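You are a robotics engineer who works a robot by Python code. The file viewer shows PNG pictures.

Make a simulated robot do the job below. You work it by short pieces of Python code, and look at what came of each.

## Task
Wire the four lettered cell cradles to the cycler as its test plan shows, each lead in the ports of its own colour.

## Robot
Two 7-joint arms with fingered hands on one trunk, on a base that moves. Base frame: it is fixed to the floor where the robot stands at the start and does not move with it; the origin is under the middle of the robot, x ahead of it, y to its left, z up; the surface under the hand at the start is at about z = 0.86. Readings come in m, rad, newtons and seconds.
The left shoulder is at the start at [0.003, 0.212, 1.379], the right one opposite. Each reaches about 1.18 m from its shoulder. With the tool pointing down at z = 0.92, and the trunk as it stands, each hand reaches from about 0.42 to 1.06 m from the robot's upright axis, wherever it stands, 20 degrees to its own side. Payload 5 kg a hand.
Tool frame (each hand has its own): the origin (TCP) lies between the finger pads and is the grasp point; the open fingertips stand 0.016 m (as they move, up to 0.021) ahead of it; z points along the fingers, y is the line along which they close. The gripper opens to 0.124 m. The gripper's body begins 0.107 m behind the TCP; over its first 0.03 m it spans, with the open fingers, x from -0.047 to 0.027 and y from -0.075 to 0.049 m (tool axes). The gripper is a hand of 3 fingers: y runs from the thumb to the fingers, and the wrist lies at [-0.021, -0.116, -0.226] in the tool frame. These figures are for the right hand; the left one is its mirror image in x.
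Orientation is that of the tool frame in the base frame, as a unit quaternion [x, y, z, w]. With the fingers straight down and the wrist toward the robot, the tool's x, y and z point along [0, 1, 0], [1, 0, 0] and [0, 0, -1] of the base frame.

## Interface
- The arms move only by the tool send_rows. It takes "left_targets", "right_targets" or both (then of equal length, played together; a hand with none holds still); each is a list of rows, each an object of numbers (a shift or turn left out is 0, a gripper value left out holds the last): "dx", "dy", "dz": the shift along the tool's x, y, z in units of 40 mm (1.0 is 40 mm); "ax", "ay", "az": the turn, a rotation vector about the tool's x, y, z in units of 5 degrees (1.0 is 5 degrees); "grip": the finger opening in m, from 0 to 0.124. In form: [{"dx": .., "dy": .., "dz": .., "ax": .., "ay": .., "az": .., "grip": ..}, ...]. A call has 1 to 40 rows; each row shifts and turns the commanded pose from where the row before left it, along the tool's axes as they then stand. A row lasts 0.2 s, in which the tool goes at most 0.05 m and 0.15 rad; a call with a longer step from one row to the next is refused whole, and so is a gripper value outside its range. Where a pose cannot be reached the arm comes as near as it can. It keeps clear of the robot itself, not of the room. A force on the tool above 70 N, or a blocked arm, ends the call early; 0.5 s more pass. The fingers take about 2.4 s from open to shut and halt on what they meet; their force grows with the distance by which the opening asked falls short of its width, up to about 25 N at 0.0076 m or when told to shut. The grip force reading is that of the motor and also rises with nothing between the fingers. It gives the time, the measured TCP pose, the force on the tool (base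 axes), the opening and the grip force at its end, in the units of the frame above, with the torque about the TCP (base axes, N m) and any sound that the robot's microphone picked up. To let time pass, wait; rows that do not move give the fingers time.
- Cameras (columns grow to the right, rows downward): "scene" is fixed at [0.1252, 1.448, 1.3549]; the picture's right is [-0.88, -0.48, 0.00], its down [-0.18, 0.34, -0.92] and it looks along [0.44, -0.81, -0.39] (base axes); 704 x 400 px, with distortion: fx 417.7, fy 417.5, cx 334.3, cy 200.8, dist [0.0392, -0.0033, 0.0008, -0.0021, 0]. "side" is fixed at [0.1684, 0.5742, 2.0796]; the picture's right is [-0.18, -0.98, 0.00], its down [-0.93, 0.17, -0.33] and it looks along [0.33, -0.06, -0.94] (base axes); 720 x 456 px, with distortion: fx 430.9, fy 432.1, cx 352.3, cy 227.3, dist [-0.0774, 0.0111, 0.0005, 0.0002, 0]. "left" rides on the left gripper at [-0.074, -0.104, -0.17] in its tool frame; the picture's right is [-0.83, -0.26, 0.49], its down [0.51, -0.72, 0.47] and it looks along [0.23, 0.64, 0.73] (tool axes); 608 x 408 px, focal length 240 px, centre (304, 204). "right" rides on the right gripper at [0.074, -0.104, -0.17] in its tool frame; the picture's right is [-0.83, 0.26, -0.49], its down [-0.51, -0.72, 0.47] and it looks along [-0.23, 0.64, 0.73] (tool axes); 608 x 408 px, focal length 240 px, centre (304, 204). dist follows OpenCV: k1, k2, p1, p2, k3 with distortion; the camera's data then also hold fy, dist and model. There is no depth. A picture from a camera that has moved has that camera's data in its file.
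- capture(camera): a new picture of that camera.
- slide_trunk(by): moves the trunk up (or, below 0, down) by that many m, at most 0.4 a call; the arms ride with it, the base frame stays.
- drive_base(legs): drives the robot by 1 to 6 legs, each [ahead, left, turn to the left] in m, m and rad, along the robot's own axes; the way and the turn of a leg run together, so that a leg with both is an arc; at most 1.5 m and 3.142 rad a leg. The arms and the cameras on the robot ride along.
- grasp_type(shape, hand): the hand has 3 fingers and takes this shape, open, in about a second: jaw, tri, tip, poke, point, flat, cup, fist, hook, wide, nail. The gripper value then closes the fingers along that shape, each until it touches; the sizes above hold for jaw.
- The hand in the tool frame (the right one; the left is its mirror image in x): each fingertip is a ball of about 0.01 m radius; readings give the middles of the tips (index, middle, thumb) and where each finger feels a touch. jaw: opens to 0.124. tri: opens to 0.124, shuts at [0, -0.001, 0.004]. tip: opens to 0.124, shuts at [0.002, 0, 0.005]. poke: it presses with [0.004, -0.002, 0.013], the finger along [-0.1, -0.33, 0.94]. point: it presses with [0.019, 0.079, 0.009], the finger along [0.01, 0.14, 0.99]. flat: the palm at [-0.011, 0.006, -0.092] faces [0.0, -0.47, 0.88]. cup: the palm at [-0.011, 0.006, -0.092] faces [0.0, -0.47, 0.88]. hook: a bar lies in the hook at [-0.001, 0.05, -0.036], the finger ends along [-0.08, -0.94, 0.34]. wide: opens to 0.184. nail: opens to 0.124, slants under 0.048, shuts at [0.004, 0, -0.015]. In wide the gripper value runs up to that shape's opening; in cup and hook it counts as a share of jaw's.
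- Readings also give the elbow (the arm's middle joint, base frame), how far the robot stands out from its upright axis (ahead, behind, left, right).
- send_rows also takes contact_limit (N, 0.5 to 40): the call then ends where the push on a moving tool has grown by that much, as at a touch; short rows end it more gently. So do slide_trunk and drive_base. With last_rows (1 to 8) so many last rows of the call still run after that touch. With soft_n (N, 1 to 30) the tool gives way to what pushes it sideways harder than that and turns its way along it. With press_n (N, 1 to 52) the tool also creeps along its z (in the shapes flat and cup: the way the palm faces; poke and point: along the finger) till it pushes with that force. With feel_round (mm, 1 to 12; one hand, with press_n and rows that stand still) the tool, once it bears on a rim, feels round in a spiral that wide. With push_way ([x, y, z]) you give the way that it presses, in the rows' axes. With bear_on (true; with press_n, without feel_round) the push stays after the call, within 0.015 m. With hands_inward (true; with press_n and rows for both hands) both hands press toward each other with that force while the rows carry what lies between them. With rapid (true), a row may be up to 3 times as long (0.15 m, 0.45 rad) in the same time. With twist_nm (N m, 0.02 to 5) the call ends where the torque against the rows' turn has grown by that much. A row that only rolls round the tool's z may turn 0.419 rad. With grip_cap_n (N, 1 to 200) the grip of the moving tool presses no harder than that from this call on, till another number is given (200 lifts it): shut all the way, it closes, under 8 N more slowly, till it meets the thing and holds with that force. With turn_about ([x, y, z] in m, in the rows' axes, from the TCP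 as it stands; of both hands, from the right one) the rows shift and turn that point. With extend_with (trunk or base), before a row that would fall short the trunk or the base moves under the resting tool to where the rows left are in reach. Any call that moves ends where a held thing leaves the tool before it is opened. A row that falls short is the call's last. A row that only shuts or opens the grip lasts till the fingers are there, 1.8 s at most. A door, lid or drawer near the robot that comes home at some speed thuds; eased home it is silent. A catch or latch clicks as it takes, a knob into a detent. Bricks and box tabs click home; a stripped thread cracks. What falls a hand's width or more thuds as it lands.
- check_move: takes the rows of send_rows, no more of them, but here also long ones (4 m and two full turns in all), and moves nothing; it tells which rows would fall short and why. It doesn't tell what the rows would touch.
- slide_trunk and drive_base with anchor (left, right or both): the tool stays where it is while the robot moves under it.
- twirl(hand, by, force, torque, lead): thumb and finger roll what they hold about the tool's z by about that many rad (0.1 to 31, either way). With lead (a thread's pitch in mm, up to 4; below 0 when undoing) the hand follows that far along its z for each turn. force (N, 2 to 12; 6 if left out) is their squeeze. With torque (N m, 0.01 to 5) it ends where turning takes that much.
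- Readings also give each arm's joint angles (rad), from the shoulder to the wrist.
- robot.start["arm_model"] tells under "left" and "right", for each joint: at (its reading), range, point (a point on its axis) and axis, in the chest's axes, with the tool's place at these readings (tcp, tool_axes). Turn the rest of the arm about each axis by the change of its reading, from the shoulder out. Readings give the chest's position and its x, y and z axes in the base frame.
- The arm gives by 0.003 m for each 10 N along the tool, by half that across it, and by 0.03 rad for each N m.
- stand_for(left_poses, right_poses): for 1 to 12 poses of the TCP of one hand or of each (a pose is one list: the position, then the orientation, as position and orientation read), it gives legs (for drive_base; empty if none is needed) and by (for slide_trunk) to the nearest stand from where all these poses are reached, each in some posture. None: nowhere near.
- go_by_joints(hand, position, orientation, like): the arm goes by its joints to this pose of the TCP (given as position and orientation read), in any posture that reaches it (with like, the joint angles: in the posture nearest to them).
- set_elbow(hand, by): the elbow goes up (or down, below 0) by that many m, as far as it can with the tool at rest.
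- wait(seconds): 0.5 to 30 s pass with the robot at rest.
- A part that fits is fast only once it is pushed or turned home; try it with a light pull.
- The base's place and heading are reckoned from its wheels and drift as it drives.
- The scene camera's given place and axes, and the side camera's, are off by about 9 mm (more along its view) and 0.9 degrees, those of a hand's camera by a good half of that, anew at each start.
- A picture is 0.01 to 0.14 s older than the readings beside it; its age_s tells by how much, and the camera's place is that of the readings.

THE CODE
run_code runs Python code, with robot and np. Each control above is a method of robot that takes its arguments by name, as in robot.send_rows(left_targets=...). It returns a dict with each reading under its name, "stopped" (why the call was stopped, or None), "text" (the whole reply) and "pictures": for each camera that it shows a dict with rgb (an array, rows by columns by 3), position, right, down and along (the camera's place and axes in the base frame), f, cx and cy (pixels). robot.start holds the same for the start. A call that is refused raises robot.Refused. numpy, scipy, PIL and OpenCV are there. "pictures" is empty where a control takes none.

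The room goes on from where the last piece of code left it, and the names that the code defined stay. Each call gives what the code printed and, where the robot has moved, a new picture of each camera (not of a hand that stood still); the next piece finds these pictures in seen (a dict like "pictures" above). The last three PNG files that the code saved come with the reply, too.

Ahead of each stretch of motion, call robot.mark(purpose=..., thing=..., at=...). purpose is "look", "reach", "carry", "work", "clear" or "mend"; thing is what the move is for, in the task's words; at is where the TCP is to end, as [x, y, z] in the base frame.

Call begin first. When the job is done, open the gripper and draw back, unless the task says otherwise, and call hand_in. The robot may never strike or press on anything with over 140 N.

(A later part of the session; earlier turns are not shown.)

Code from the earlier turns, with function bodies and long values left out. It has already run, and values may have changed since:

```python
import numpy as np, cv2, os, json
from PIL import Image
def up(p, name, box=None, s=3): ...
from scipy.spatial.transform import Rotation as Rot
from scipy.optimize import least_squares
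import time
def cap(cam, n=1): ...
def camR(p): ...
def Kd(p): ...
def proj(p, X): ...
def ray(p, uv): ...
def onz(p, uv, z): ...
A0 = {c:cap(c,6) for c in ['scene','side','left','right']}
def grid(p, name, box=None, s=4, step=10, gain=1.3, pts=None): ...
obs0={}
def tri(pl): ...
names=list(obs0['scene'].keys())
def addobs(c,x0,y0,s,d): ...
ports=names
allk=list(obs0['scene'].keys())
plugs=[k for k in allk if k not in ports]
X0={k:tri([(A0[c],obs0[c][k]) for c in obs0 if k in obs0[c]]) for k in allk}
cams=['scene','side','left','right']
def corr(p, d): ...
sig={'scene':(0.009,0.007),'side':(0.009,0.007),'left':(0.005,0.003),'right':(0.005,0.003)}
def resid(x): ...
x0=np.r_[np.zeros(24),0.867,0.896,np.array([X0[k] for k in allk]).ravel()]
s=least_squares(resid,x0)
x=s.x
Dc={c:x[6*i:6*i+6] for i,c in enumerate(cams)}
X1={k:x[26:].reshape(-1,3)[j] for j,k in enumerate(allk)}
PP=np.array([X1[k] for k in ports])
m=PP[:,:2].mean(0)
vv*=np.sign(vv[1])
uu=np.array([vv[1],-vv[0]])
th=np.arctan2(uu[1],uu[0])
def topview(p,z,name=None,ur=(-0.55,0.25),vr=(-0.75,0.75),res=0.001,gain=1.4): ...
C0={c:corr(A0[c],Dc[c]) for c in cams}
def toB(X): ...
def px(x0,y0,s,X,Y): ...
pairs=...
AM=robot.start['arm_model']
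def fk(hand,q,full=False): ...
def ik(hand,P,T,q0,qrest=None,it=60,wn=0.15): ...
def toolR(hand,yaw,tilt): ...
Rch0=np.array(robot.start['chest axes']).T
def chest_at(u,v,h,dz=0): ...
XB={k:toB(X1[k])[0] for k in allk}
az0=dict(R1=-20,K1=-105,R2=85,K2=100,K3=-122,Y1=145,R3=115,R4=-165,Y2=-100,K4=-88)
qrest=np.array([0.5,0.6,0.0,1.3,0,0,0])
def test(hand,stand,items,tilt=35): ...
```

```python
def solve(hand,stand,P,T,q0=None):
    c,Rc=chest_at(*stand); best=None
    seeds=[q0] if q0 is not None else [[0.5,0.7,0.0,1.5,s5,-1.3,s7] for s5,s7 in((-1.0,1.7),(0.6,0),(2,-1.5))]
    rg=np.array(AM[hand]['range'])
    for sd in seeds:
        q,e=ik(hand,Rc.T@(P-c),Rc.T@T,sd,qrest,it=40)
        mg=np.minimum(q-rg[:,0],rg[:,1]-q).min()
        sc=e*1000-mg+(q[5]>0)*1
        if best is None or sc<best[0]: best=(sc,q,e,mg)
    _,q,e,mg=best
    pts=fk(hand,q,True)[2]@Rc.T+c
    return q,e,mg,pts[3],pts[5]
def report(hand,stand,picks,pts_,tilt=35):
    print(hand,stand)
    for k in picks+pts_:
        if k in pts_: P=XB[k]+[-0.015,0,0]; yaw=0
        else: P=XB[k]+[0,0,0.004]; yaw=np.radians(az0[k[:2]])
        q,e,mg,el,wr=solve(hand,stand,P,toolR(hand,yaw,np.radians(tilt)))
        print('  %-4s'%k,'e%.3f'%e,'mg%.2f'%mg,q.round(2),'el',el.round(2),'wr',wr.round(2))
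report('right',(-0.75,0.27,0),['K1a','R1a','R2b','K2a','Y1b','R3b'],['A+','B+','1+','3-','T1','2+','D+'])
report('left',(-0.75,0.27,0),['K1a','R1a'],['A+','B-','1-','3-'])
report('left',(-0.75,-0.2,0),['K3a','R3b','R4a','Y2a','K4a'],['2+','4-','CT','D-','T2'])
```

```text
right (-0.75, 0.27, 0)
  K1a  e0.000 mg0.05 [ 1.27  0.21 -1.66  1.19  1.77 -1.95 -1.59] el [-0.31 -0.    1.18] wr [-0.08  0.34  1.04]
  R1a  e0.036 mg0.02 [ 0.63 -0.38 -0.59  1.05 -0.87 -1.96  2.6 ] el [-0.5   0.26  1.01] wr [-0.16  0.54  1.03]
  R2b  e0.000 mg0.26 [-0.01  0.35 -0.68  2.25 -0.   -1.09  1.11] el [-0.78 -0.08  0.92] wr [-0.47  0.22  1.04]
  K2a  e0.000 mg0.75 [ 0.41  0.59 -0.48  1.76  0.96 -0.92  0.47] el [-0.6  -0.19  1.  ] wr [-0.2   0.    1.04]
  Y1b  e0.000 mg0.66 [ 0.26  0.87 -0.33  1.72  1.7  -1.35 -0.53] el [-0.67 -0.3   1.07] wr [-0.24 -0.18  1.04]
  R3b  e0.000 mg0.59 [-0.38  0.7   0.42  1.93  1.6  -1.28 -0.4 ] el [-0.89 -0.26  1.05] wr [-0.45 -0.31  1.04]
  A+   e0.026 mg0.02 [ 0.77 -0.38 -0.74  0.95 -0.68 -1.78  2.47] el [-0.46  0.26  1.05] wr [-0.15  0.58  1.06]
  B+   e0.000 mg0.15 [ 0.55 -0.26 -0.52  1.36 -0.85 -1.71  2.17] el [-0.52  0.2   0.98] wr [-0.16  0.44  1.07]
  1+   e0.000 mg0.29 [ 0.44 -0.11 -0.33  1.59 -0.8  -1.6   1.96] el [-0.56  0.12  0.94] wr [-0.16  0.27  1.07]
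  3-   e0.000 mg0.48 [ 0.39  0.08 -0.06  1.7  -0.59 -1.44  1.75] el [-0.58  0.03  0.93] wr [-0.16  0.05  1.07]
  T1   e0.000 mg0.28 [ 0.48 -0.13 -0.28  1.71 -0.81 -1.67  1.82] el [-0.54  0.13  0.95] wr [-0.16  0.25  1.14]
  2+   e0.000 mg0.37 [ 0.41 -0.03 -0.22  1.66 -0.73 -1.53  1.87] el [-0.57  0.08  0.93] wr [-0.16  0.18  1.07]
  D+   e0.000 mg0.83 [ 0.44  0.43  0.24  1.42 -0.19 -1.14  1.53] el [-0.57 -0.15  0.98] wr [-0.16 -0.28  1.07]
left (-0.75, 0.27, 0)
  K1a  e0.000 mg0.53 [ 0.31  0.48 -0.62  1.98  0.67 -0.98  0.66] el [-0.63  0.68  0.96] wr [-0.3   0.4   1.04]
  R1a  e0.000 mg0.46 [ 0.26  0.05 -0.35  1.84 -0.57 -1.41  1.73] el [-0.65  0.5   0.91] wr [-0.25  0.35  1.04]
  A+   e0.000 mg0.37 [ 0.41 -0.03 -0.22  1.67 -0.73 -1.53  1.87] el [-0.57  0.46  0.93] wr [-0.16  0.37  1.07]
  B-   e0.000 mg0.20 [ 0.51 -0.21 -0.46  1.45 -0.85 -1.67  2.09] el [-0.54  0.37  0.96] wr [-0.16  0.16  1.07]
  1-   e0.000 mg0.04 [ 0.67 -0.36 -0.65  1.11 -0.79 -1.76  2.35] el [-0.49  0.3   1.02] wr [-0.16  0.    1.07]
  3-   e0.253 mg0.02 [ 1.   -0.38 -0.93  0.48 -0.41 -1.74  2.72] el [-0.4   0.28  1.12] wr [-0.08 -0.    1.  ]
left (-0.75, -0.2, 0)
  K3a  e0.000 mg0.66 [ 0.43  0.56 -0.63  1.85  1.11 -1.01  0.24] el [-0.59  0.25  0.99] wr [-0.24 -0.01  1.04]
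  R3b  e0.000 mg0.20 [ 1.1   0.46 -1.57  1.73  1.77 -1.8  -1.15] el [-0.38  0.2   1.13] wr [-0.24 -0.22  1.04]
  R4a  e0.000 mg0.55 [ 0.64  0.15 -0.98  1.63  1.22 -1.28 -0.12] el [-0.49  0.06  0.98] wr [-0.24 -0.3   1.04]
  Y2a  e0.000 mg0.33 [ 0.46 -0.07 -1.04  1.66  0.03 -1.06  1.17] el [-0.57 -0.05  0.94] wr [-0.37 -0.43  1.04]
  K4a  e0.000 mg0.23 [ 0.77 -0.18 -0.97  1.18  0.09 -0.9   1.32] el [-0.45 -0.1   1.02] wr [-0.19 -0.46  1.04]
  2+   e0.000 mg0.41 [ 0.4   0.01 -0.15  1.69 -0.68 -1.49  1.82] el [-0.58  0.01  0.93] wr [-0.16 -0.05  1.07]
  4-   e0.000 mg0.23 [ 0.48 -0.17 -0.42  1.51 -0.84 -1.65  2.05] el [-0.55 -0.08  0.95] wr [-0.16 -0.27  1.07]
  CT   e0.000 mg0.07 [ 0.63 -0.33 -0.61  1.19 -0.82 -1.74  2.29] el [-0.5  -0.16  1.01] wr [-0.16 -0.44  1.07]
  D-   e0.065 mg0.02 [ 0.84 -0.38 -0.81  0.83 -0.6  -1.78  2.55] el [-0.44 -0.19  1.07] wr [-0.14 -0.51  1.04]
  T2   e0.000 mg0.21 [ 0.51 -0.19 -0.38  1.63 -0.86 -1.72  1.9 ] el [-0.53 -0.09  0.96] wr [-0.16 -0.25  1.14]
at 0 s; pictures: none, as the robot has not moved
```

```python
def swivel_family(hand,stand,P,T,q0):
    c,Rc=chest_at(*stand); Pc=Rc.T@(P-c); Tc=Rc.T@T; rg=np.array(AM[hand]['range'])
    out=[]
    for sgn in(1,-1):
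        q=np.array(q0,float); prev=None; seq=[]
        for k in range(45):
            p,t,pts,axs=fk(hand,q,True)
            J=np.vstack([np.cross(axs,p-pts).T,0.3*axs.T]); n=np.linalg.svd(J)[2][-1]
            if prev is None: n=n*sgn
            elif n@prev<0: n=-n
            prev=n; q=q+0.15*n
            for _ in range(2):
                p,t,pts,axs=fk(hand,q,True); e=np.r_[Pc-p,0.3*Rot.from_matrix(Tc@t.T).as_rotvec()]
                J=np.vstack([np.cross(axs,p-pts).T,0.3*axs.T]); q=q+J.T@np.linalg.solve(J@J.T+1e-6*np.eye(6),e)
            mg=np.minimum(q-rg[:,0],rg[:,1]-q).min()
            if mg<-0.05 or np.linalg.norm(e)>0.01: break
            seq.append((q.copy(),mg,pts[3]@Rc.T+c))
        out=seq[::-1]+out if sgn<0 else seq
    return out
def report2(hand,stand,picks,pts_,tilt=35):
    print(hand,stand)
    for k in picks+pts_:
        if k in pts_: P=XB[k]+[-0.015,0,0]; yaw=0
        else: P=XB[k]+[0,0,0.004]; yaw=np.radians(az0[k[:2]])
        T=toolR(hand,yaw,np.radians(tilt))
        q,e,mg,el,wr=solve(hand,stand,P,T)
        if e>0.002: print('  ',k,'unreach',round(e,3)); continue
        F=swivel_family(hand,stand,P,T,q)
        ok=[f for f in F if f[1]>0.05]
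        if not ok: print('  ',k,'none'); continue
        lo=min(ok,key=lambda f:f[2][2]); hi=max(ok,key=lambda f:f[2][2]); b=max(ok,key=lambda f:f[1])
        print('  %-4s'%k,'elbow z %.2f..%.2f'%(lo[2][2],hi[2][2]),'best mg %.2f'%b[1],b[0].round(2),b[2].round(2),'| hi',hi[0].round(2))
t0=time.time()
report2('right',(-0.78,0.40,0.35),['K1a','R1a','R2b','K2a','Y1b'],['A+','B+','1+','3-','T1'])
report2('right',(-0.78,0.50,0.0),['K1a','R1a','R2b','K2a','Y1b'],['A+','B+','1+','3-','T1'])
report2('left',(-0.78,-0.25,-0.45),['K3a','R3b','R4a','Y2a','K4a'],['2+','4-','CT','D-','T2'])
print(time.time()-t0)
```

```text
right (-0.78, 0.4, 0.35)
  K1a  elbow z 1.22..1.36 best mg 0.39 [ 1.55  0.75 -2.12  1.49  2.05 -1.62 -1.71] [-0.26  0.04  1.31] | hi [ 1.72  0.65 -2.43  1.49  2.23 -1.47 -1.81]
  R1a  elbow z 0.95..0.96 best mg 0.12 [ 0.46 -0.19 -0.1   1.49 -1.05 -1.88  2.32] [-0.56  0.36  0.95] | hi [ 0.46 -0.33  0.05  1.49 -1.22 -1.75  2.25]
  R2b  elbow z 0.94..1.30 best mg 0.13 [ 0.41  1.26 -1.26  2.38 -0.29 -0.94  2.33] [-0.49 -0.19  1.21] | hi [ 1.45  1.14 -2.43  2.38 -0.4  -1.08  2.77]
  K2a  elbow z 0.91..1.39 best mg 0.73 [ 1.17  1.44 -1.77  1.78  2.06 -0.05  0.09] [-0.47 -0.21  1.33] | hi [ 1.76  0.14  2.45  1.78 -0.91 -1.43 -1.85]
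  Y1b  elbow z 0.98..1.33 best mg 0.66 [-0.46  0.99  0.4   1.6   1.96 -1.34 -0.8 ] [-0.67 -0.22  1.15] | hi [-1.05  1.45  0.45  1.6   2.6  -0.94 -1.17]
  A+   elbow z 0.96..0.98 best mg 0.25 [ 0.55 -0.12 -0.25  1.44 -0.88 -1.76  2.17] [-0.51  0.34  0.96] | hi [ 0.65  0.11 -0.56  1.44 -0.53 -1.93  2.39]
  B+   elbow z 0.93..1.13 best mg 0.34 [ 0.4   0.   -0.07  1.68 -0.81 -1.67  1.99] [-0.55  0.26  0.93] | hi [ 0.94  0.72 -1.2   1.68  0.27 -1.93  2.92]
  1+   elbow z 0.92..1.19 best mg 0.46 [ 0.29  0.13  0.15  1.8  -0.65 -1.55  1.85] [-0.57  0.18  0.92] | hi [ 0.89  1.03 -1.22  1.8   0.34 -1.73  2.92]
  3-   elbow z 0.92..1.43 best mg 0.63 [ 0.19  0.33  0.43  1.75 -0.36 -1.38  1.71] [-0.59  0.07  0.94] | hi [ 1.85  0.11  2.5   1.75  0.41 -0.41 -1.52]
  T1   elbow z 0.93..1.26 best mg 0.38 [ 0.35  0.12  0.22  1.9  -0.66 -1.63  1.68] [-0.55  0.2   0.93] | hi [ 1.1   1.14 -1.37  1.9   0.47 -1.76  2.93]
right (-0.78, 0.5, 0.0)
  K1a  elbow z 1.24..1.36 best mg 0.31 [ 1.58  0.45 -2.2   1.29  2.01 -1.7  -1.93] [-0.34  0.11  1.31] | hi [ 1.72  0.33 -2.49  1.29  2.24 -1.54 -2.03]
  R1a  elbow z 0.96..0.96 best mg 0.19 [ 0.49 -0.19 -0.36  1.43 -0.92 -1.82  2.28] [-0.57  0.39  0.96] | hi [ 0.45 -0.32 -0.21  1.43 -1.09 -1.7   2.21]
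  R2b  elbow z 0.91..1.33 best mg 0.25 [ 0.66  1.21 -1.36  2.26  0.   -0.63  1.96] [-0.66 -0.14  1.21] | hi [ 1.59  1.07 -2.44  2.26 -0.38 -0.71  2.65]
  K2a  elbow z 0.95..1.37 best mg 1.01 [ 0.71  1.05 -0.93  1.5   1.81 -0.6  -0.03] [-0.61 -0.11  1.18] | hi [ 1.73 -0.03  2.45  1.5  -1.05 -1.36 -1.71]
  Y1b  elbow z 1.03..1.33 best mg 0.62 [ 0.71  1.18 -0.95  1.24  2.24 -1.35 -1.05] [-0.64 -0.14  1.22] | hi [ 1.55  1.18 -2.21  1.24  2.78 -1.15 -1.33]
  A+   elbow z 0.97..1.17 best mg 0.27 [ 0.63 -0.08 -0.6   1.39 -0.64 -1.74  2.21] [-0.52  0.35  0.98] | hi [ 1.23  0.24 -1.59  1.39  0.42 -1.82  2.95]
  B+   elbow z 0.95..1.20 best mg 0.42 [ 0.5   0.02 -0.33  1.56 -0.66 -1.59  1.98] [-0.56  0.29  0.95] | hi [ 1.27  0.53 -1.65  1.56  0.44 -1.7   2.94]
  1+   elbow z 0.94..1.25 best mg 0.55 [ 0.46  0.17 -0.13  1.61 -0.52 -1.45  1.83] [-0.58  0.22  0.95] | hi [ 1.35  0.79 -1.77  1.61  0.47 -1.48  2.91]
  3-   elbow z 0.96..1.40 best mg 0.76 [ 0.46  0.38  0.08  1.48 -0.27 -1.25  1.68] [-0.59  0.11  0.98] | hi [ 1.8  -0.08  2.5   1.48  0.32 -0.26 -1.53]
  T1   elbow z 0.95..1.34 best mg 0.46 [ 0.51  0.16 -0.07  1.7  -0.5  -1.55  1.7 ] [-0.56  0.22  0.96] | hi [ 1.61  0.83 -1.98  1.71  0.62 -1.46  2.94]
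left (-0.78, -0.25, -0.45)
  K3a  elbow z 0.90..1.35 best mg 0.52 [ 1.36  1.36 -2.02  1.99  0.67 -0.07  1.34] [-0.37  0.3   1.32] | hi [ 1.7   1.3  -2.42  1.99 -0.85 -0.08  2.92]
  R3b  elbow z 1.09..1.38 best mg 0.57 [ 1.33  0.98 -1.91  1.94  1.95 -1.41 -1.23] [-0.27  0.17  1.27] | hi [ 1.76  0.78 -2.51  1.94  2.24 -1.09 -1.42]
  R4a  elbow z 0.91..1.34 best mg 0.65 [ 0.34  0.45 -0.48  1.86  1.2  -1.3  -0.08] [-0.48  0.06  0.96] | hi [ 1.64  0.68 -2.3   1.86  2.71 -0.15 -0.72]
  Y2a  elbow z 0.90..1.34 best mg 0.61 [ 0.61  0.46 -1.05  1.91  0.06 -1.1   1.69] [-0.4   0.01  1.  ] | hi [ 1.65  0.33 -2.33  1.91  0.13 -0.98  2.9 ]
  K4a  elbow z 0.95..1.35 best mg 0.91 [ 1.06  0.51 -1.38  1.51  0.26 -0.91  2.01] [-0.27 -0.03  1.13] | hi [ 1.69  0.33 -2.36  1.51  0.32 -0.71  2.88]
  2+   elbow z 0.91..1.22 best mg 0.50 [ 0.2   0.19  0.36  1.86 -0.56 -1.51  1.78] [-0.58  0.    0.92] | hi [ 0.57  1.22 -0.93  1.86  0.34 -1.65  2.92]
  4-   elbow z 0.92..1.12 best mg 0.35 [ 0.34  0.03  0.05  1.76 -0.81 -1.66  1.96] [-0.55 -0.11  0.92] | hi [ 0.8   0.82 -1.04  1.76  0.24 -1.95  2.91]
  CT   elbow z 0.95..0.97 best mg 0.25 [ 0.5  -0.09 -0.14  1.52 -0.91 -1.76  2.14] [-0.51 -0.19  0.95] | hi [ 0.57  0.16 -0.44  1.52 -0.57 -1.95  2.35]
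  D-   elbow z 0.99..1.00 best mg 0.20 [ 0.65 -0.17 -0.25  1.27 -0.91 -1.8   2.3 ] [-0.48 -0.26  0.99] | hi [ 0.62 -0.35  0.    1.27 -1.17 -1.64  2.2 ]
  T2   elbow z 0.93..0.96 best mg 0.28 [ 0.39  0.    0.11  1.87 -0.84 -1.72  1.79] [-0.53 -0.13  0.93] | hi [ 0.47 -0.31  0.39  1.87 -1.08 -1.44  1.6 ]
6.150855779647827
at 0 s; pictures: none, as the robot has not moved
```

```python
robot.mark(purpose='reach',thing='black lead',at=[0.61,0.78,0.87])
r=robot.grasp_type(shape='tip',hand='right')
print(r['text'])
pr=cap('right',2); ps=cap('scene',2); pd=cap('side',2)
grid(pr,'a.png',(200,60,608,408),3,step=20)
grid(ps,'b.png',(380,0,540,100),8,step=20,gain=1.8)
grid(pd,'c.png',(520,80,680,220),7,step=20)
```

```text
t: 0.9
left_position: [0.4743, 0.5824, 1.2746]
left_orientation: [0.708, 0.706, 0.0, 0.0]
left_force: [-0.2, -0.2, 0.5]
left_moment: [0.0, 0.0, 0.0]
left_grip_width: 0.1237
left_grasp_force: 0.0
left_shape: jaw
left_fingertips: [[-0.0089, 0.0711, 0.0037], [0.0157, 0.0709, 0.0052], [0.0003, -0.0721, 0.0021]]
left_joint angles: [-0.038, 1.227, 0.728, 2.04, 1.314, -1.587, 0.229]
left_elbow: [0.0072, 0.6716, 1.237]
right_position: [0.504, 0.0723, 1.2869]
right_orientation: [0.707, 0.707, 0.0, 0.001]
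right_force: [0.2, 0.1, -0.3]
right_moment: [0.01, 0.0, -0.02]
right_grip_width: 0.119
right_grasp_force: 0.1
right_shape: tip
right_fingertips: [[0.001, 0.0669, 0.0035], [-0.0133, -0.0039, -0.0514], [-0.0001, -0.072, 0.0021]]
right_joint angles: [2.955, -0.023, -2.478, 2.196, -1.388, 0.524, -1.34]
right_elbow: [0.172, -0.1793, 1.827]
trunk travel left (down, up): [-0.563, 0.0]
robot x, y, heading: [0.0, -0.0031, 0.003]
stands out: [0.583, 0.26, 0.751, 0.289]
chest position: [-0.0152, -0.0007, 1.3823]
chest axes: [[0.9931, 0.0, -0.1172], [0.0, 1.0, 0.0], [0.1172, 0.0, 0.9931]]
at 1 s; pictures: scene, right, side, a.png, b.png, c.png
```

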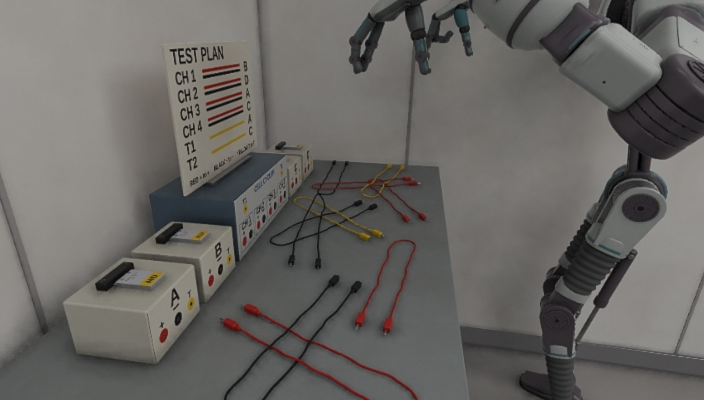

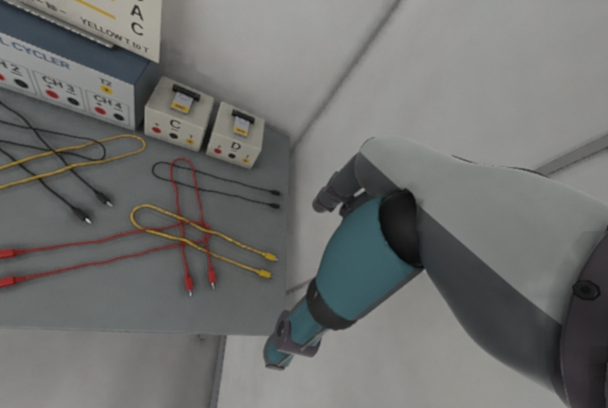

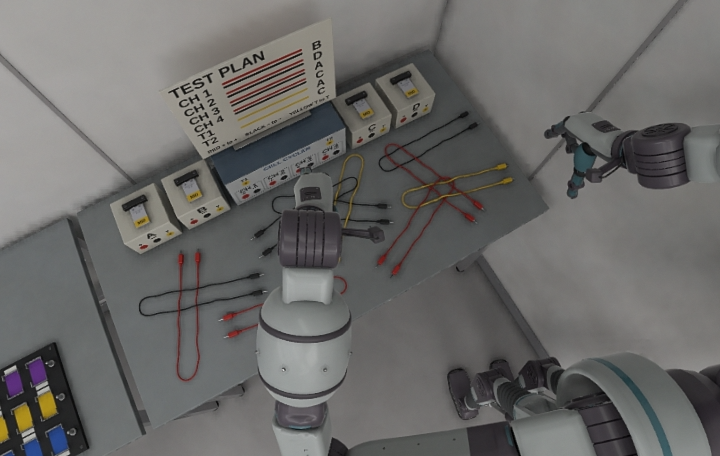

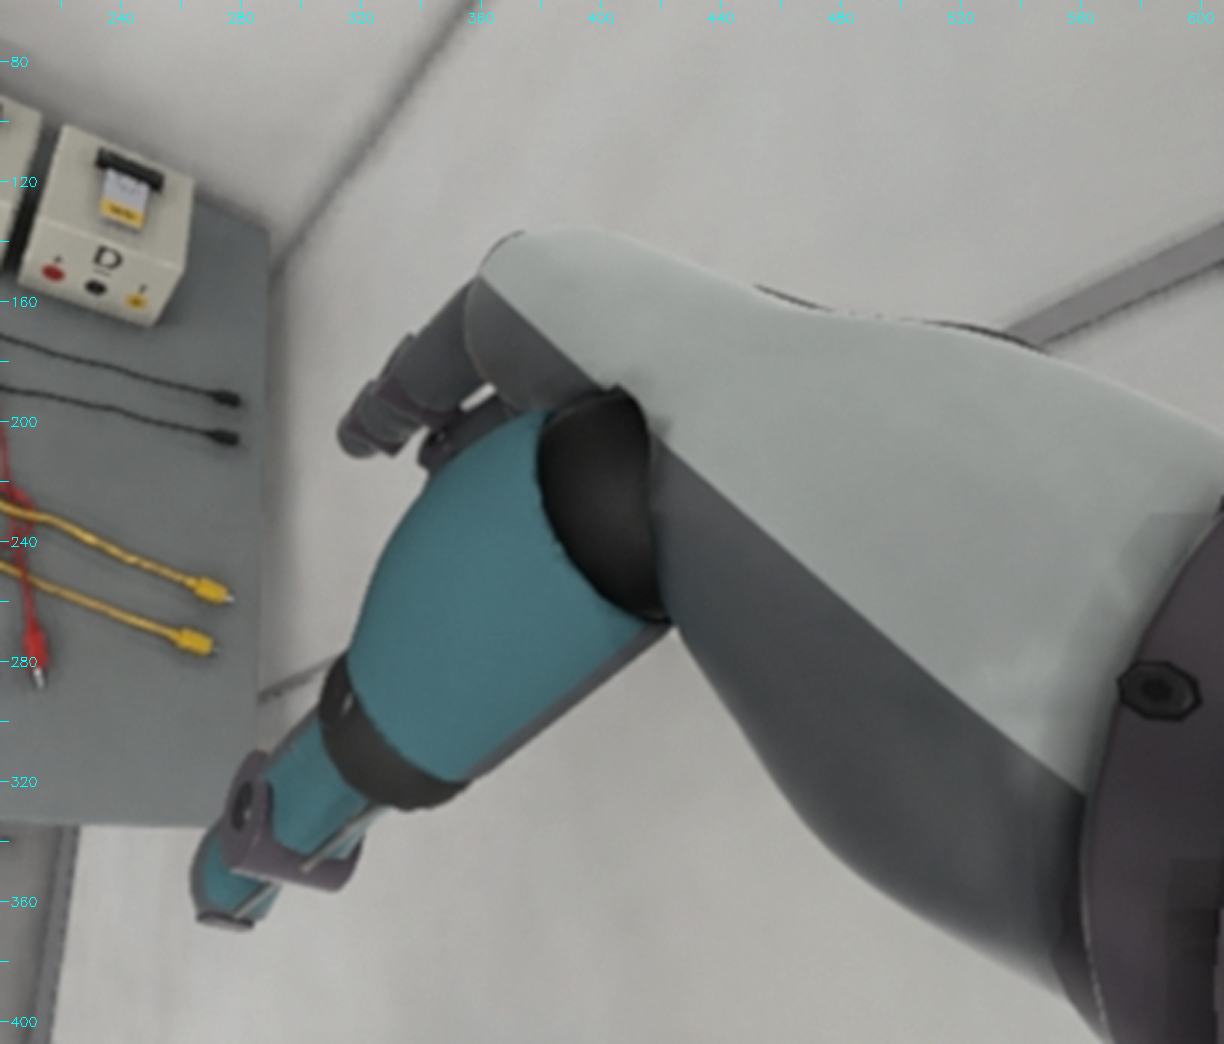

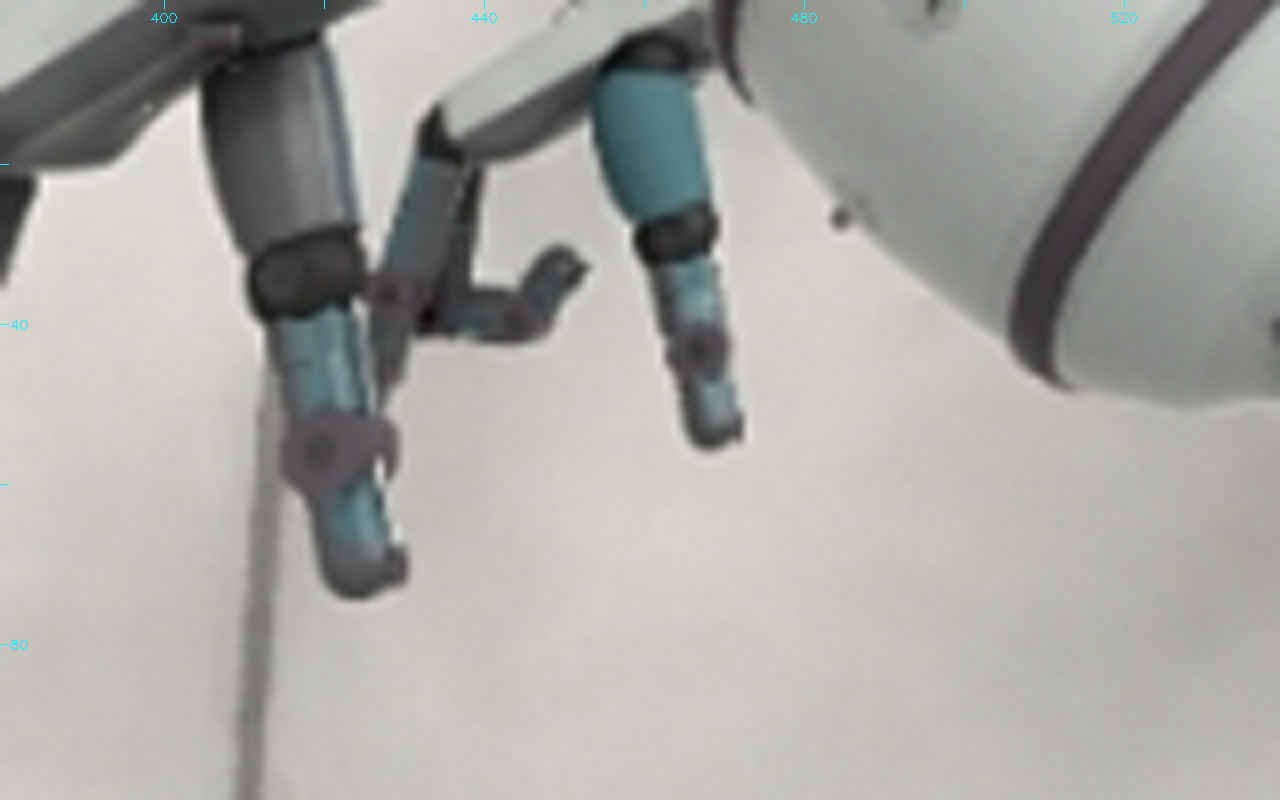

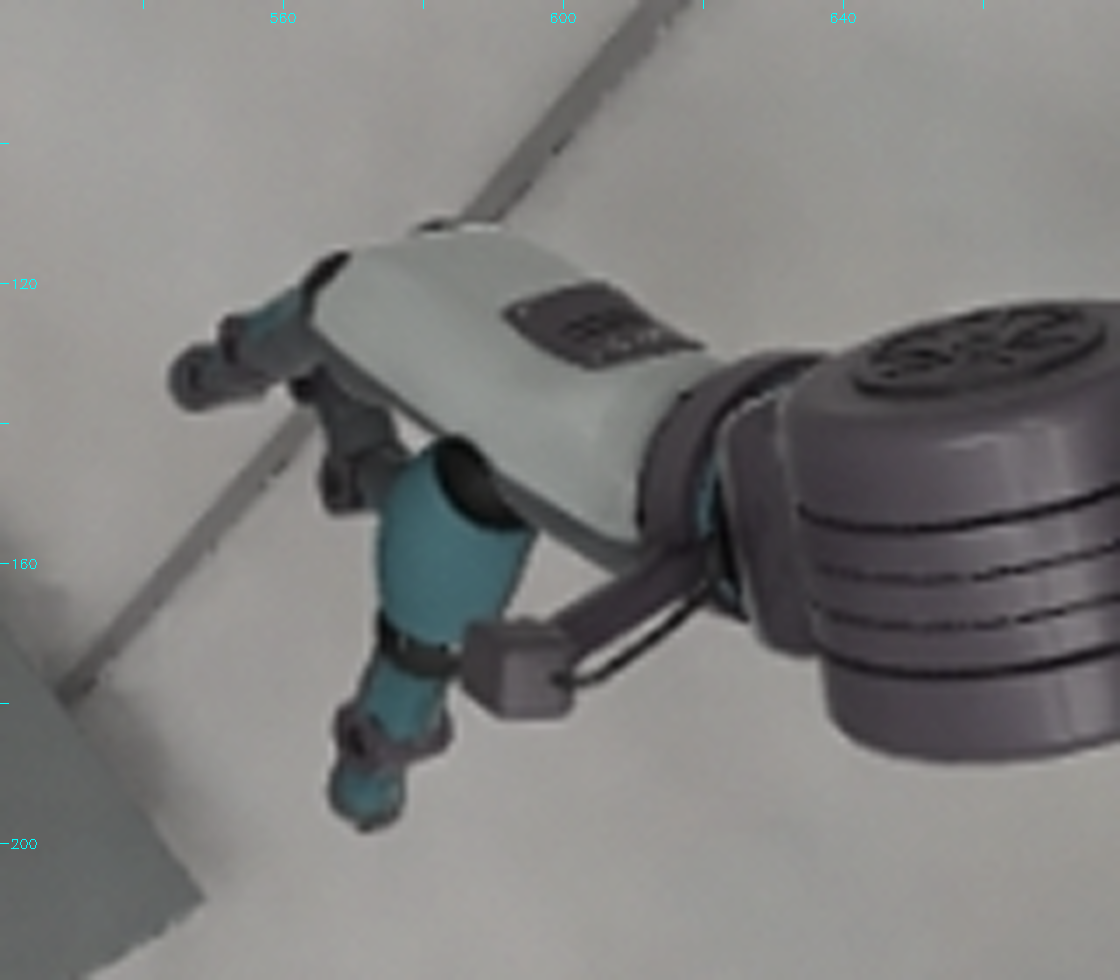

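```python
def pose(r,h): return np.array(r[h+'_position'],float), Rot.from_quat(r[h+'_orientation']).as_matrix()
Pt,Tt=pose(r,'right')
for k,(a,b) in {'mid PIP':((432,318),(312,392)),'mid DIP':((520,320),(350,483)),'mid tip':((560,268),(385,480)),'idx PIP':((392,292),(248,343)),'thumb tip':((712,425),(367,795)),'thumb IP':((698,352),(390,742)),'idx MCP':((440,135),(335,285))}.items():
    X=tri([(C0['scene'],px(380,0,8,*a)),(C0['side'],px(520,80,7,*b))]); print(k,(Tt.T@(X-Pt)).round(4))
def clear_table(el,wr,sh):
    # least gap of upper arm and forearm (radius .08) to the bench slab
    g=9
    for a,b,rad in((sh,el,0.075),(el,wr,0.08)):
        for t in np.linspace(0,1,9):
            p=a+(b-a)*t; du=max(-0.467-p[0],0); dz=max(p[2]-0.86,0); g=min(g,np.hypot(du,dz)-rad)
    return g
def report3(hand,stand,picks,pts_,tilt=28):
    print(hand,stand); c,Rc=chest_at(*stand); sh=Rc@np.array(AM[hand]['point'][1])+c
    for k in picks+pts_:
        if k in pts_: P=XB[k]+[-0.018,0,0.006]; yaw=0
        else: P=XB[k]+[0,0,0.006]; yaw=np.radians(az0[k[:2]])
        T=toolR(hand,yaw,np.radians(tilt))
        q,e,mg,el,wr=solve(hand,stand,P,T)
        if e>0.002: print('  ',k,'unreach',round(e,3)); continue
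        F=swivel_family(hand,stand,P,T,q); ok=[f for f in F if f[1]>0.05 and f[0][5]<0]
        if not ok: print('  ',k,'none'); continue
        lo=min(ok,key=lambda f:f[2][2]); hi=max(ok,key=lambda f:f[2][2]); b=max(ok,key=lambda f:f[1])
        print('  %-4s'%k,'elbow z %.2f..%.2f'%(lo[2][2],hi[2][2]),'mg %.2f'%b[1],b[0].round(2),b[2].round(2),'gap %.3f lo %.3f'%(clear_table(b[2],wr,sh),clear_table(lo[2],wr,sh)))
report3('right',(-0.85,0.45,0.1),['R1b','R2b','K2a','Y1b','R3b'],['AT','B+','1+','3+','T1','2+','D+'])
report3('left',(-0.85,0.45,0.1),['K1a','R1a'],['A+','A-'])
report3('left',(-0.82,-0.28,-0.4),['K1b','R1b','K3a','R4a','Y2a','K4a'],['3-','2-','4-','CT','D-','T2'])
```

```text
mid PIP [-0.0062  0.0391 -0.0318]
mid DIP [-0.0068  0.0065 -0.0317]
mid tip [-0.0046 -0.0054 -0.0508]
idx PIP [ 0.0135  0.0514 -0.0418]
thumb tip [ 0.0005 -0.0742  0.005 ]
thumb IP [ 0.0043 -0.0674 -0.0206]
idx MCP [ 0.0188  0.0363 -0.0965]
right (-0.85, 0.45, 0.1)
  R1b  elbow z 0.98..0.99 mg 0.16 [ 0.61 -0.18 -0.2   1.31 -0.88 -1.85  2.2 ] [-0.58  0.36  0.98] gap 0.063 lo 0.063
  R2b  elbow z 0.90..1.35 mg 0.30 [ 0.66  1.1  -1.24  2.22  0.17 -0.86  1.8 ] [-0.65 -0.15  1.17] gap 0.121 lo 0.110
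  K2a  elbow z 0.96..1.39 mg 1.03 [ 1.01  1.09 -1.31  1.48  1.65 -0.46  0.23] [-0.58 -0.14  1.23] gap 0.121 lo 0.049
  Y1b  elbow z 1.00..1.35 mg 0.75 [ 0.54  1.18 -0.7   1.32  2.11 -1.24 -0.97] [-0.67 -0.18  1.21] gap 0.121 lo 0.087
  R3b  elbow z 0.96..1.33 mg 0.77 [-0.36  0.96  0.47  1.5   1.82 -1.24 -0.68] [-0.88 -0.16  1.13] gap 0.121 lo 0.108
  AT   elbow z 1.01..1.25 mg 0.31 [ 0.72 -0.08 -0.34  1.25 -0.66 -1.69  2.04] [-0.53  0.32  1.01] gap 0.078 lo 0.080
  B+   elbow z 0.99..1.28 mg 0.35 [ 0.67 -0.02 -0.26  1.34 -0.65 -1.65  1.94] [-0.55  0.29  0.99] gap 0.066 lo 0.068
  1+   elbow z 0.97..1.34 mg 0.46 [ 0.6   0.13 -0.07  1.43 -0.55 -1.54  1.78] [-0.57  0.21  0.98] gap 0.059 lo 0.058
  3+   elbow z 0.98..1.39 mg 0.61 [ 0.59  0.32  0.08  1.38 -0.38 -1.4   1.65] [-0.57  0.11  0.99] gap 0.073 lo 0.063
  T1   elbow z 0.99..1.42 mg 0.38 [ 0.65  0.12 -0.01  1.52 -0.57 -1.62  1.64] [-0.55  0.21  0.99] gap 0.072 lo 0.072
  2+   elbow z 0.97..1.38 mg 0.53 [ 0.59  0.22  0.01  1.42 -0.47 -1.48  1.71] [-0.57  0.16  0.98] gap 0.063 lo 0.058
  D+   elbow z 1.15..1.30 mg 0.49 [ 1.32  0.46  1.79  0.52 -1.56 -0.48  0.88] [-0.42  0.04  1.23] gap 0.149 lo 0.149
left (-0.85, 0.45, 0.1)
  K1a  elbow z 0.94..1.41 mg 0.65 [ 1.16  0.25 -1.59  1.56  0.6  -0.74  1.39] [-0.47  0.79  1.14] gap 0.121 lo 0.065
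  R1a  elbow z 0.99..1.31 mg 0.40 [ 1.18  0.09 -1.53  1.27  0.32 -1.61  2.55] [-0.45  0.71  1.15] gap 0.121 lo 0.076
  A+   elbow z 1.04..1.31 mg 0.31 [ 1.26  0.04 -1.51  1.04  0.45 -1.69  2.68] [-0.43  0.69  1.18] gap 0.149 lo 0.113
  A-   elbow z 1.06..1.32 mg 0.31 [ 1.24 -0.05 -1.48  0.95  0.41 -1.7   2.67] [-0.43  0.65  1.18] gap 0.149 lo 0.126
left (-0.82, -0.28, -0.4)
  K1b  elbow z 0.94..1.27 mg 0.70 [-0.45  0.63  0.87  1.61  1.53 -1.26 -0.42] [-0.78  0.27  1.06] gap 0.119 lo 0.053
  R1b  elbow z 0.94..1.44 mg 0.90 [-0.2   0.67  0.64  1.61  0.25 -1.06  1.42] [-0.69  0.24  1.03] gap 0.105 lo 0.034
  K3a  elbow z 0.91..1.38 mg 0.58 [ 0.64  1.32 -1.1   1.93  1.26 -0.36  0.56] [-0.47  0.3   1.26] gap 0.121 lo 0.031
  R4a  elbow z 0.91..1.38 mg 0.66 [ 0.39  0.47 -0.5   1.85  1.16 -1.32 -0.14] [-0.52  0.04  0.97] gap 0.041 lo 0.031
  Y2a  elbow z 0.91..1.39 mg 0.64 [ 0.76  0.49 -1.16  1.87  0.18 -1.16  1.65] [-0.4  -0.01  1.04] gap 0.098 lo 0.054
  K4a  elbow z 0.97..1.39 mg 0.88 [ 1.21  0.48 -1.52  1.42  0.42 -0.91  1.92] [-0.3  -0.07  1.18] gap 0.121 lo 0.042
  3-   elbow z 0.94..1.25 mg 0.37 [ 0.42  0.1   0.21  1.69 -0.69 -1.64  1.74] [-0.55 -0.1   0.94] gap 0.021 lo 0.021
  2-   elbow z 0.93..1.29 mg 0.43 [ 0.37  0.17  0.32  1.71 -0.6  -1.58  1.66] [-0.56 -0.06  0.93] gap 0.021 lo 0.021
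  4-   elbow z 0.94..1.21 mg 0.32 [ 0.47  0.03  0.09  1.63 -0.77 -1.69  1.82] [-0.54 -0.15  0.94] gap 0.025 lo 0.025
  CT   elbow z 0.98..1.16 mg 0.23 [ 0.61 -0.09 -0.09  1.42 -0.84 -1.78  2.02] [-0.52 -0.23  0.98] gap 0.046 lo 0.046
  D-   elbow z 1.02..1.17 mg 0.19 [ 0.74 -0.17 -0.21  1.16 -0.82 -1.82  2.2 ] [-0.49 -0.28  1.02] gap 0.080 lo 0.080
  T2   elbow z 0.95..1.26 mg 0.26 [ 0.53  0.    0.16  1.74 -0.82 -1.75  1.66] [-0.53 -0.17  0.95] gap 0.031 lo 0.027
at 1 s; pictures: none, as the robot has not moved
```

```python
from scipy.spatial.transform import Slerp
LAST={'r':r}
# bench frame <-> reckoned base frame
BF={'x':m[0],'y':m[1],'th':th,'z':0.0}
def BR(): return Rot.from_euler('z',BF['th']).as_matrix()
def b2w(P): return np.asarray(P,float)@BR().T+np.array([BF['x'],BF['y'],BF['z']])
def w2b(P): return (np.asarray(P,float)-np.array([BF['x'],BF['y'],BF['z']]))@BR()
def cur(h):
    P,T=pose(LAST['r'],h); return P,T
def curB(h):
    P,T=cur(h); return w2b(P),BR().T@T
def yawtilt(h,T):
    y=T[:,1]*(1 if h=='left' else -1)   # points to the left of the pin
    yaw=np.arctan2(-y[0],y[1]); p=np.array([np.cos(yaw),np.sin(yaw),0])
    return yaw,np.arctan2(T[:,2]@p,-T[2,2]),np.arcsin(y[2])
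def rows_from(poses,P,T,grips=None):
    rows=[]
    for i,(p,t) in enumerate(poses):
        d=T.T@(p-P)/0.04; a=Rot.from_matrix(T.T@t).as_rotvec()/np.radians(5)
        row=dict(dx=float(d[0]),dy=float(d[1]),dz=float(d[2]),ax=float(a[0]),ay=float(a[1]),az=float(a[2]))
        if grips is not None and grips[i] is not None: row['grip']=float(grips[i])
        rows.append(row); P,T=p,t
    return rows
def smooth_path(h,wps,vmax=0.04,wmax=0.13,vend=0.006,rad=0.03,start=None):
    # wps: list of (bench position, bench rotation); corners are rounded, ends eased
    P,T=curB(h) if start is None else start
    Ps=np.array([P]+[w[0] for w in wps],float); Rs=Rot.from_matrix([T]+[w[1] for w in wps])
    L=np.maximum(np.linalg.norm(np.diff(Ps,axis=0),axis=1),(Rs[:-1].inv()*Rs[1:]).magnitude()*vmax/wmax)+1e-6
    S=np.r_[0,np.cumsum(L)]; n=max(int(S[-1]/0.001),8); s=np.linspace(0,S[-1],n+1)
    X=np.stack([np.interp(s,S,Ps[:,i]) for i in range(3)],1); Q=Slerp(S,Rs)(np.clip(s,0,S[-1])).as_quat()
    for i in range(1,len(Q)):
        if Q[i]@Q[i-1]<0: Q[i]*=-1
    Z=np.c_[X,Q]; cs=np.vstack([np.zeros(7),np.cumsum(Z,0)]); w0=int(rad/(S[-1]/n)); Z2=Z.copy()
    for i in range(n+1):
        w=min(w0,i,n-i); Z2[i]=(cs[i+w+1]-cs[i-w])/(2*w+1)
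    acc=0.012; v=np.minimum(vmax,np.minimum(np.sqrt(vend**2+2*acc*s),np.sqrt(vend**2+2*acc*0.6*(S[-1]-s))))
    tt=np.r_[0,np.cumsum(np.diff(s)/((v[1:]+v[:-1])/2))]; N=max(int(np.ceil(tt[-1])),1)
    si=np.interp(np.arange(1,N+1)*tt[-1]/N,tt,s)
    Zi=np.stack([np.interp(si,s,Z2[:,i]) for i in range(7)],1)
    return [(z[:3],Rot.from_quat(z[3:]).as_matrix()) for z in Zi],P,T
def brief(r,h):
    P,T=curB(h); y,t,ro=np.degrees(yawtilt(h,T))
    print('t',r['t'],h,'stopped',r['stopped'],'| B',P.round(4),'yaw %.1f tilt %.1f roll %.1f'%(y,t,ro),'| F',(np.array(r[h+'_force'])@BR()).round(1),'w',r[h+'_grip_width'],'gf',r[h+'_grasp_force'],'| q',r[h+'_joint angles'],'el',w2b(r[h+'_elbow']).round(2))
    known=('t:','left_','right_','trunk travel','robot x','stands out','chest ')
    ex=[l for l in r['text'].split('\n') if not l.startswith(known) or 'touch' in l or 'feel' in l]
    if ex: print('   ',' / '.join(ex))
def send(h,rows,**kw):
    r=robot.send_rows(**{h+'_targets':rows},**kw); LAST['r']=r; brief(r,h); return r
def plan(h,wps,grip=None,**kw):
    ps,P,T=smooth_path(h,wps,**kw)
    return rows_from(ps,P,T,[grip]+[None]*(len(ps)-1))
def check(h,rows):
    c=robot.check_move(**{h+'_targets':rows}); print(len(rows),'rows:',c['text']); return c
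def tR(h,yaw,tilt=30): return toolR(h,np.radians(yaw),np.radians(tilt))
def leg_to(u,v,hd):
    x,y,h0=LAST['r']['robot x, y, heading']; W=b2w([u,v,0]); t=hd+BF['th']-h0
    d=Rot.from_euler('z',-h0).apply([W[0]-x,W[1]-y,0])[:2]
    V=np.array([[np.sin(t),np.cos(t)-1],[1-np.cos(t),np.sin(t)]])/t if abs(t)>1e-6 else np.eye(2)
    a=np.linalg.solve(V,d); return [float(a[0]),float(a[1]),float(t)]
print(curB('left')[0],np.degrees(yawtilt('left',curB('left')[1])))
print(leg_to(-0.85,0.40,0.05))
# left hand: in towards the body's front, already in the lean for its first plug
Pl=w2b([0.44,0.27,1.12]); Tl=BR().T@toolR('left',np.radians(-100),np.radians(30))
rows=plan('left',[(Pl,Tl)],grip=0.03); check('left',rows); print(Pl)
```

```text
[-0.310179   0.0273048  1.2746   ] [-108.36383717    0.            0.        ]
[-0.01026273869523426, 0.7906465289461435, 0.36468056947211663]
12 rows: every row is in reach
left fingertips at the last pose, as now bent (base frame): [[0.509, 0.248, 1.121], [0.513, 0.269, 1.108], [0.37, 0.281, 1.118]]
[-0.44034524 -0.25874939  1.12      ]
at 1 s; pictures: scene, side
```

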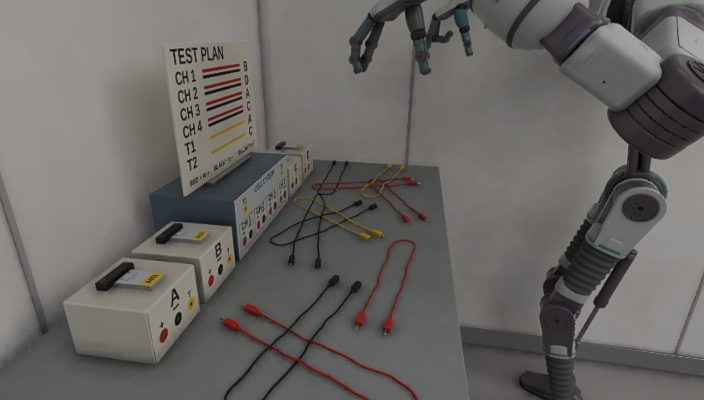

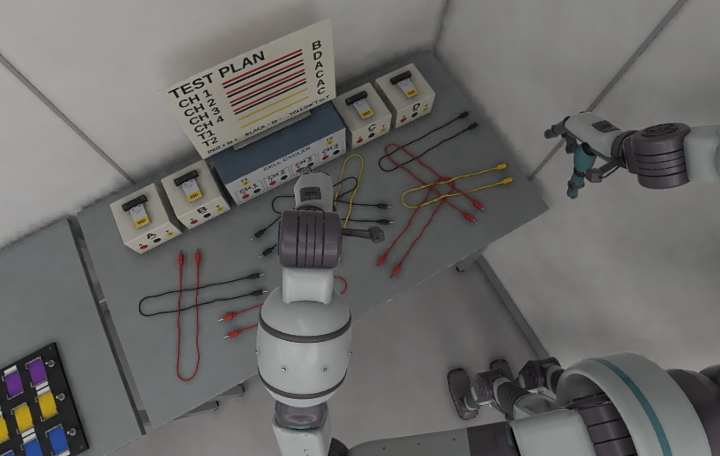

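```python
robot.mark(purpose='reach',thing='black lead',at=[0.44,0.27,1.12])
LAST['r']=robot.grasp_type(shape='tip',hand='left')
rows=plan('left',[(Pl,Tl)],grip=0.03)
r=send('left',rows)
PIC=[]   # (hand, picture, tcp pose, stand id)
def keep(h,stand,n=3):
    p=cap(h,n); P,T=cur(h); PIC.append(dict(h=h,p=p,P=P,T=T,stand=stand,tips=np.array(LAST['r'][h+'_fingertips']))); return PIC[-1]
k=keep('left',0)
lg=leg_to(-0.85,0.40,0.05)
robot.mark(purpose='reach',thing='black lead',at=[float(a) for a in b2w([-0.35,0.5,1.29])])
r=robot.drive_base(legs=[lg]); LAST['r']=r; print(r['text'])
```

```text
t 4.8 left stopped None | B [-0.4396 -0.2605  1.1212] yaw -117.8 tilt 29.9 roll 0.1 | F [-0.1 -0.2  0.6] w 0.0281 gf 0.1 | q [-0.017, 0.953, 0.274, 2.382, 1.314, -1.269, 0.606] el [-0.75  0.2   1.11]
    left joints allow a turn about the tool's z of: [3.665, -2.094]
t: 12.4
left_position: [0.1618, 1.2046, 1.1215]
left_orientation: [0.612, 0.747, -0.164, 0.201]
left_force: [-0.6, 0.3, 0.2]
left_moment: [0.04, -0.01, 0.01]
left_grip_width: 0.0281
left_grasp_force: 0.1
left_shape: tip
left_fingertips: [[-0.0014, 0.0237, 0.0056], [0.0132, -0.0042, -0.0575], [0.001, -0.0261, 0.004]]
left_joint angles: [-0.017, 0.953, 0.274, 2.382, 1.312, -1.269, 0.606]
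left_elbow: [-0.3727, 1.3605, 1.1091]
right_position: [0.2899, 1.0411, 1.2875]
right_orientation: [0.566, 0.824, 0.0, 0.0]
right_force: [-0.1, 0.1, 0.7]
right_moment: [0.03, 0.05, -0.01]
right_grip_width: 0.119
right_grasp_force: 0.1
right_shape: tip
right_fingertips: [[0.001, 0.0669, 0.0035], [-0.0132, -0.0048, -0.0577], [-0.0001, -0.072, 0.0021]]
right_joint angles: [2.957, -0.021, -2.477, 2.196, -1.386, 0.525, -1.34]
right_elbow: [0.0707, 0.691, 1.8239]
trunk travel left (down, up): [-0.563, 0.001]
robot x, y, heading: [-0.158, 0.801, 0.365]
stands out: [0.584, 0.26, 0.703, 0.289]
chest position: [-0.1689, 0.7892, 1.3802]
chest axes: [[0.9273, 0.3546, -0.1197], [-0.3572, 0.934, 0.0004], [0.112, 0.0424, 0.9928]]
at 12 s; pictures: scene, right, left, side
```

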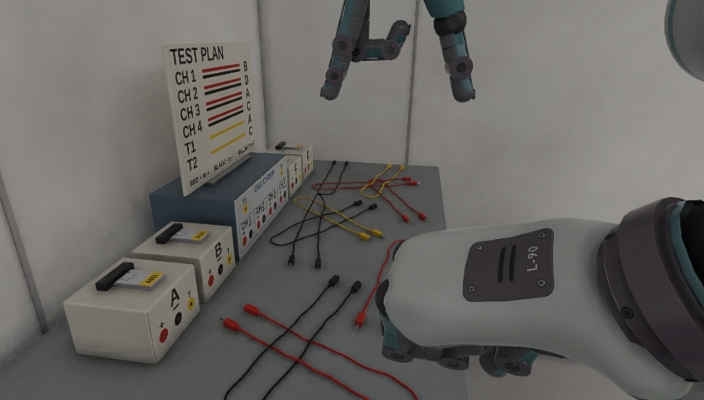

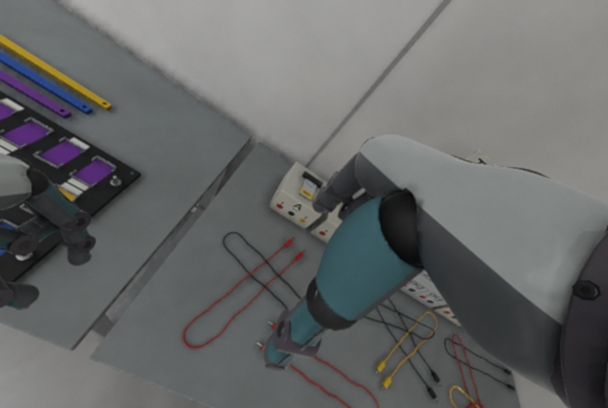

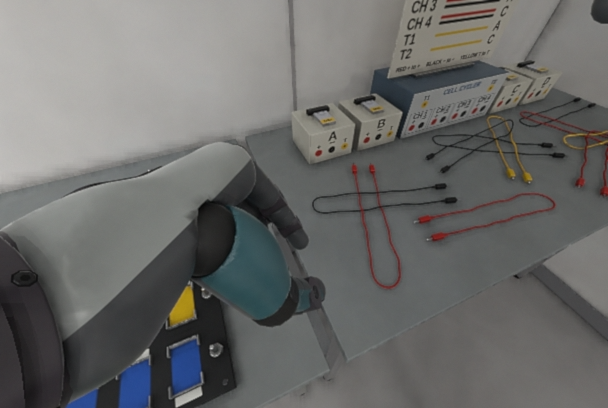

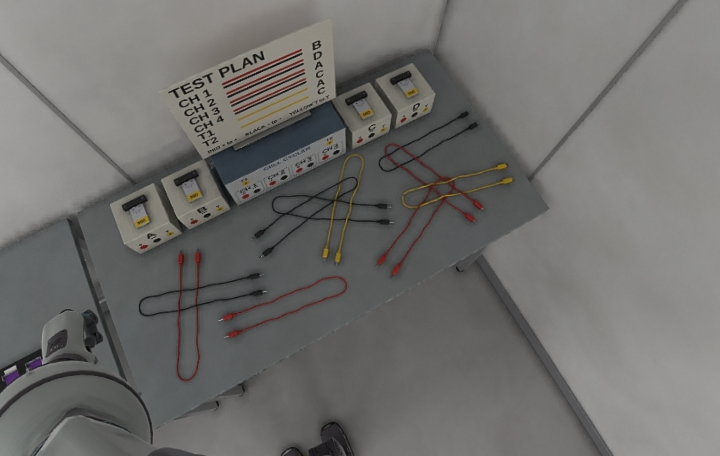

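```python
keep('left',1); keep('right',1)
PIC.insert(0,dict(h='left',p=A0['left'],P=pose(robot.start,'left')[0],T=pose(robot.start,'left')[1],stand=0))
PIC.insert(1,dict(h='right',p=A0['right'],P=pose(robot.start,'right')[0],T=pose(robot.start,'right')[1],stand=0))
# nominal camera mount in the tool frame
for k in PIC:
    p=k['p']; print(k['h'],(k['T'].T@(p['position']-k['P'])).round(4),(camR(p)@k['T']).round(4).ravel())
PORT={k:np.array([0,v,0.8942]) for k,v in {'A+':.481,'A-':.439,'AT':.397,'B+':.3214,'B-':.2794,'BT':.2374,'1+':.154,'1-':.116,'2+':.064,'2-':.026,'3+':-.026,'3-':-.064,'4+':-.116,'4-':-.154,'C+':-.2374,'C-':-.2794,'CT':-.3214,'D+':-.397,'D-':-.439,'DT':-.481}.items()}
PORT['T1']=np.array([0,.135,0.9672]); PORT['T2']=np.array([0,-.135,0.9672])
HE={'left':Dc['left'].copy(),'right':Dc['right'].copy()}
ST={0:np.array([m[0],m[1],th,0.0]),1:np.array([m[0],m[1],th,0.0])}
def camB(k,he=None,stv=None):
    q=corr(k['p'],HE[k['h']] if he is None else he); s=ST[k['stand']] if stv is None else stv
    R=Rot.from_euler('z',s[2]).as_matrix()
    q['position']=(q['position']-np.array([s[0],s[1],s[3]]))@R
    for a in('right','down','along'): q[a]=q[a]@R
    return q
def fixB(c,p=None):
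    q=dict(C0[c]); R=Rot.from_euler('z',th).as_matrix()
    q['position']=(q['position']-np.array([m[0],m[1],0]))@R
    for a in('right','down','along'): q[a]=q[a]@R
    if p is not None: q['rgb']=p['rgb']
    return q
def rectify(q,o,e1,e2,h1,h2,res):
    a=np.arange(-h1,h1+res/2,res); b=np.arange(-h2,h2+res/2,res); Aa,Bb=np.meshgrid(a,b)
    W=np.array(o)+Aa[...,None]*np.array(e1)+Bb[...,None]*np.array(e2)
    uv=proj(q,W.reshape(-1,3)); dep=(W.reshape(-1,3)-q['position'])@np.array(q['along']); uv[dep<0.02]=-10
    uv=uv.reshape(Aa.shape+(2,)).astype(np.float32)
    return cv2.remap(q['rgb'].astype(np.float32),uv[...,0],uv[...,1],cv2.INTER_CUBIC)
def panelview(q,v0,half=0.3,name=None,res=0.0005):
    im=rectify(q,[0,v0,0.93],[0,-1,0],[0,0,-1],half,0.08,res); im=np.clip(im*1.3,0,255).astype(np.uint8)
    for k,X in PORT.items():
        cv2.drawMarker(im,(int(round((v0+half-X[1])/res)),int(round((0.93+0.08-X[2])/res))),(0,255,0),cv2.MARKER_CROSS,9,1)
    if name: Image.fromarray(im).save(name)
    return im
Image.fromarray(np.vstack([panelview(camB(k),0.0,0.53,res=0.0007) for k in PIC])).save('a.png')
```

```text
left [-0.0747 -0.1023 -0.1708] [-0.8308 -0.2586  0.4928  0.505  -0.7224  0.4723  0.2339  0.6413  0.7308]
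right [ 0.072  -0.1037 -0.1701] [-0.8305  0.2626 -0.4912 -0.5067 -0.7223  0.4706 -0.2312  0.6398  0.733 ]
left [-0.0732 -0.1034 -0.1704] [-0.8309 -0.2626  0.4906  0.5066 -0.7219  0.4715  0.2303  0.6402  0.7328]
left [-0.0748 -0.1038 -0.1698] [-0.8294 -0.2641  0.4924  0.5088 -0.721   0.4704  0.2307  0.6407  0.7323]
right [ 0.0746 -0.1023 -0.1703] [-0.8309  0.26   -0.4919 -0.5053 -0.7226  0.4716 -0.2328  0.6404  0.7319]
at 12 s; pictures: a.png
```

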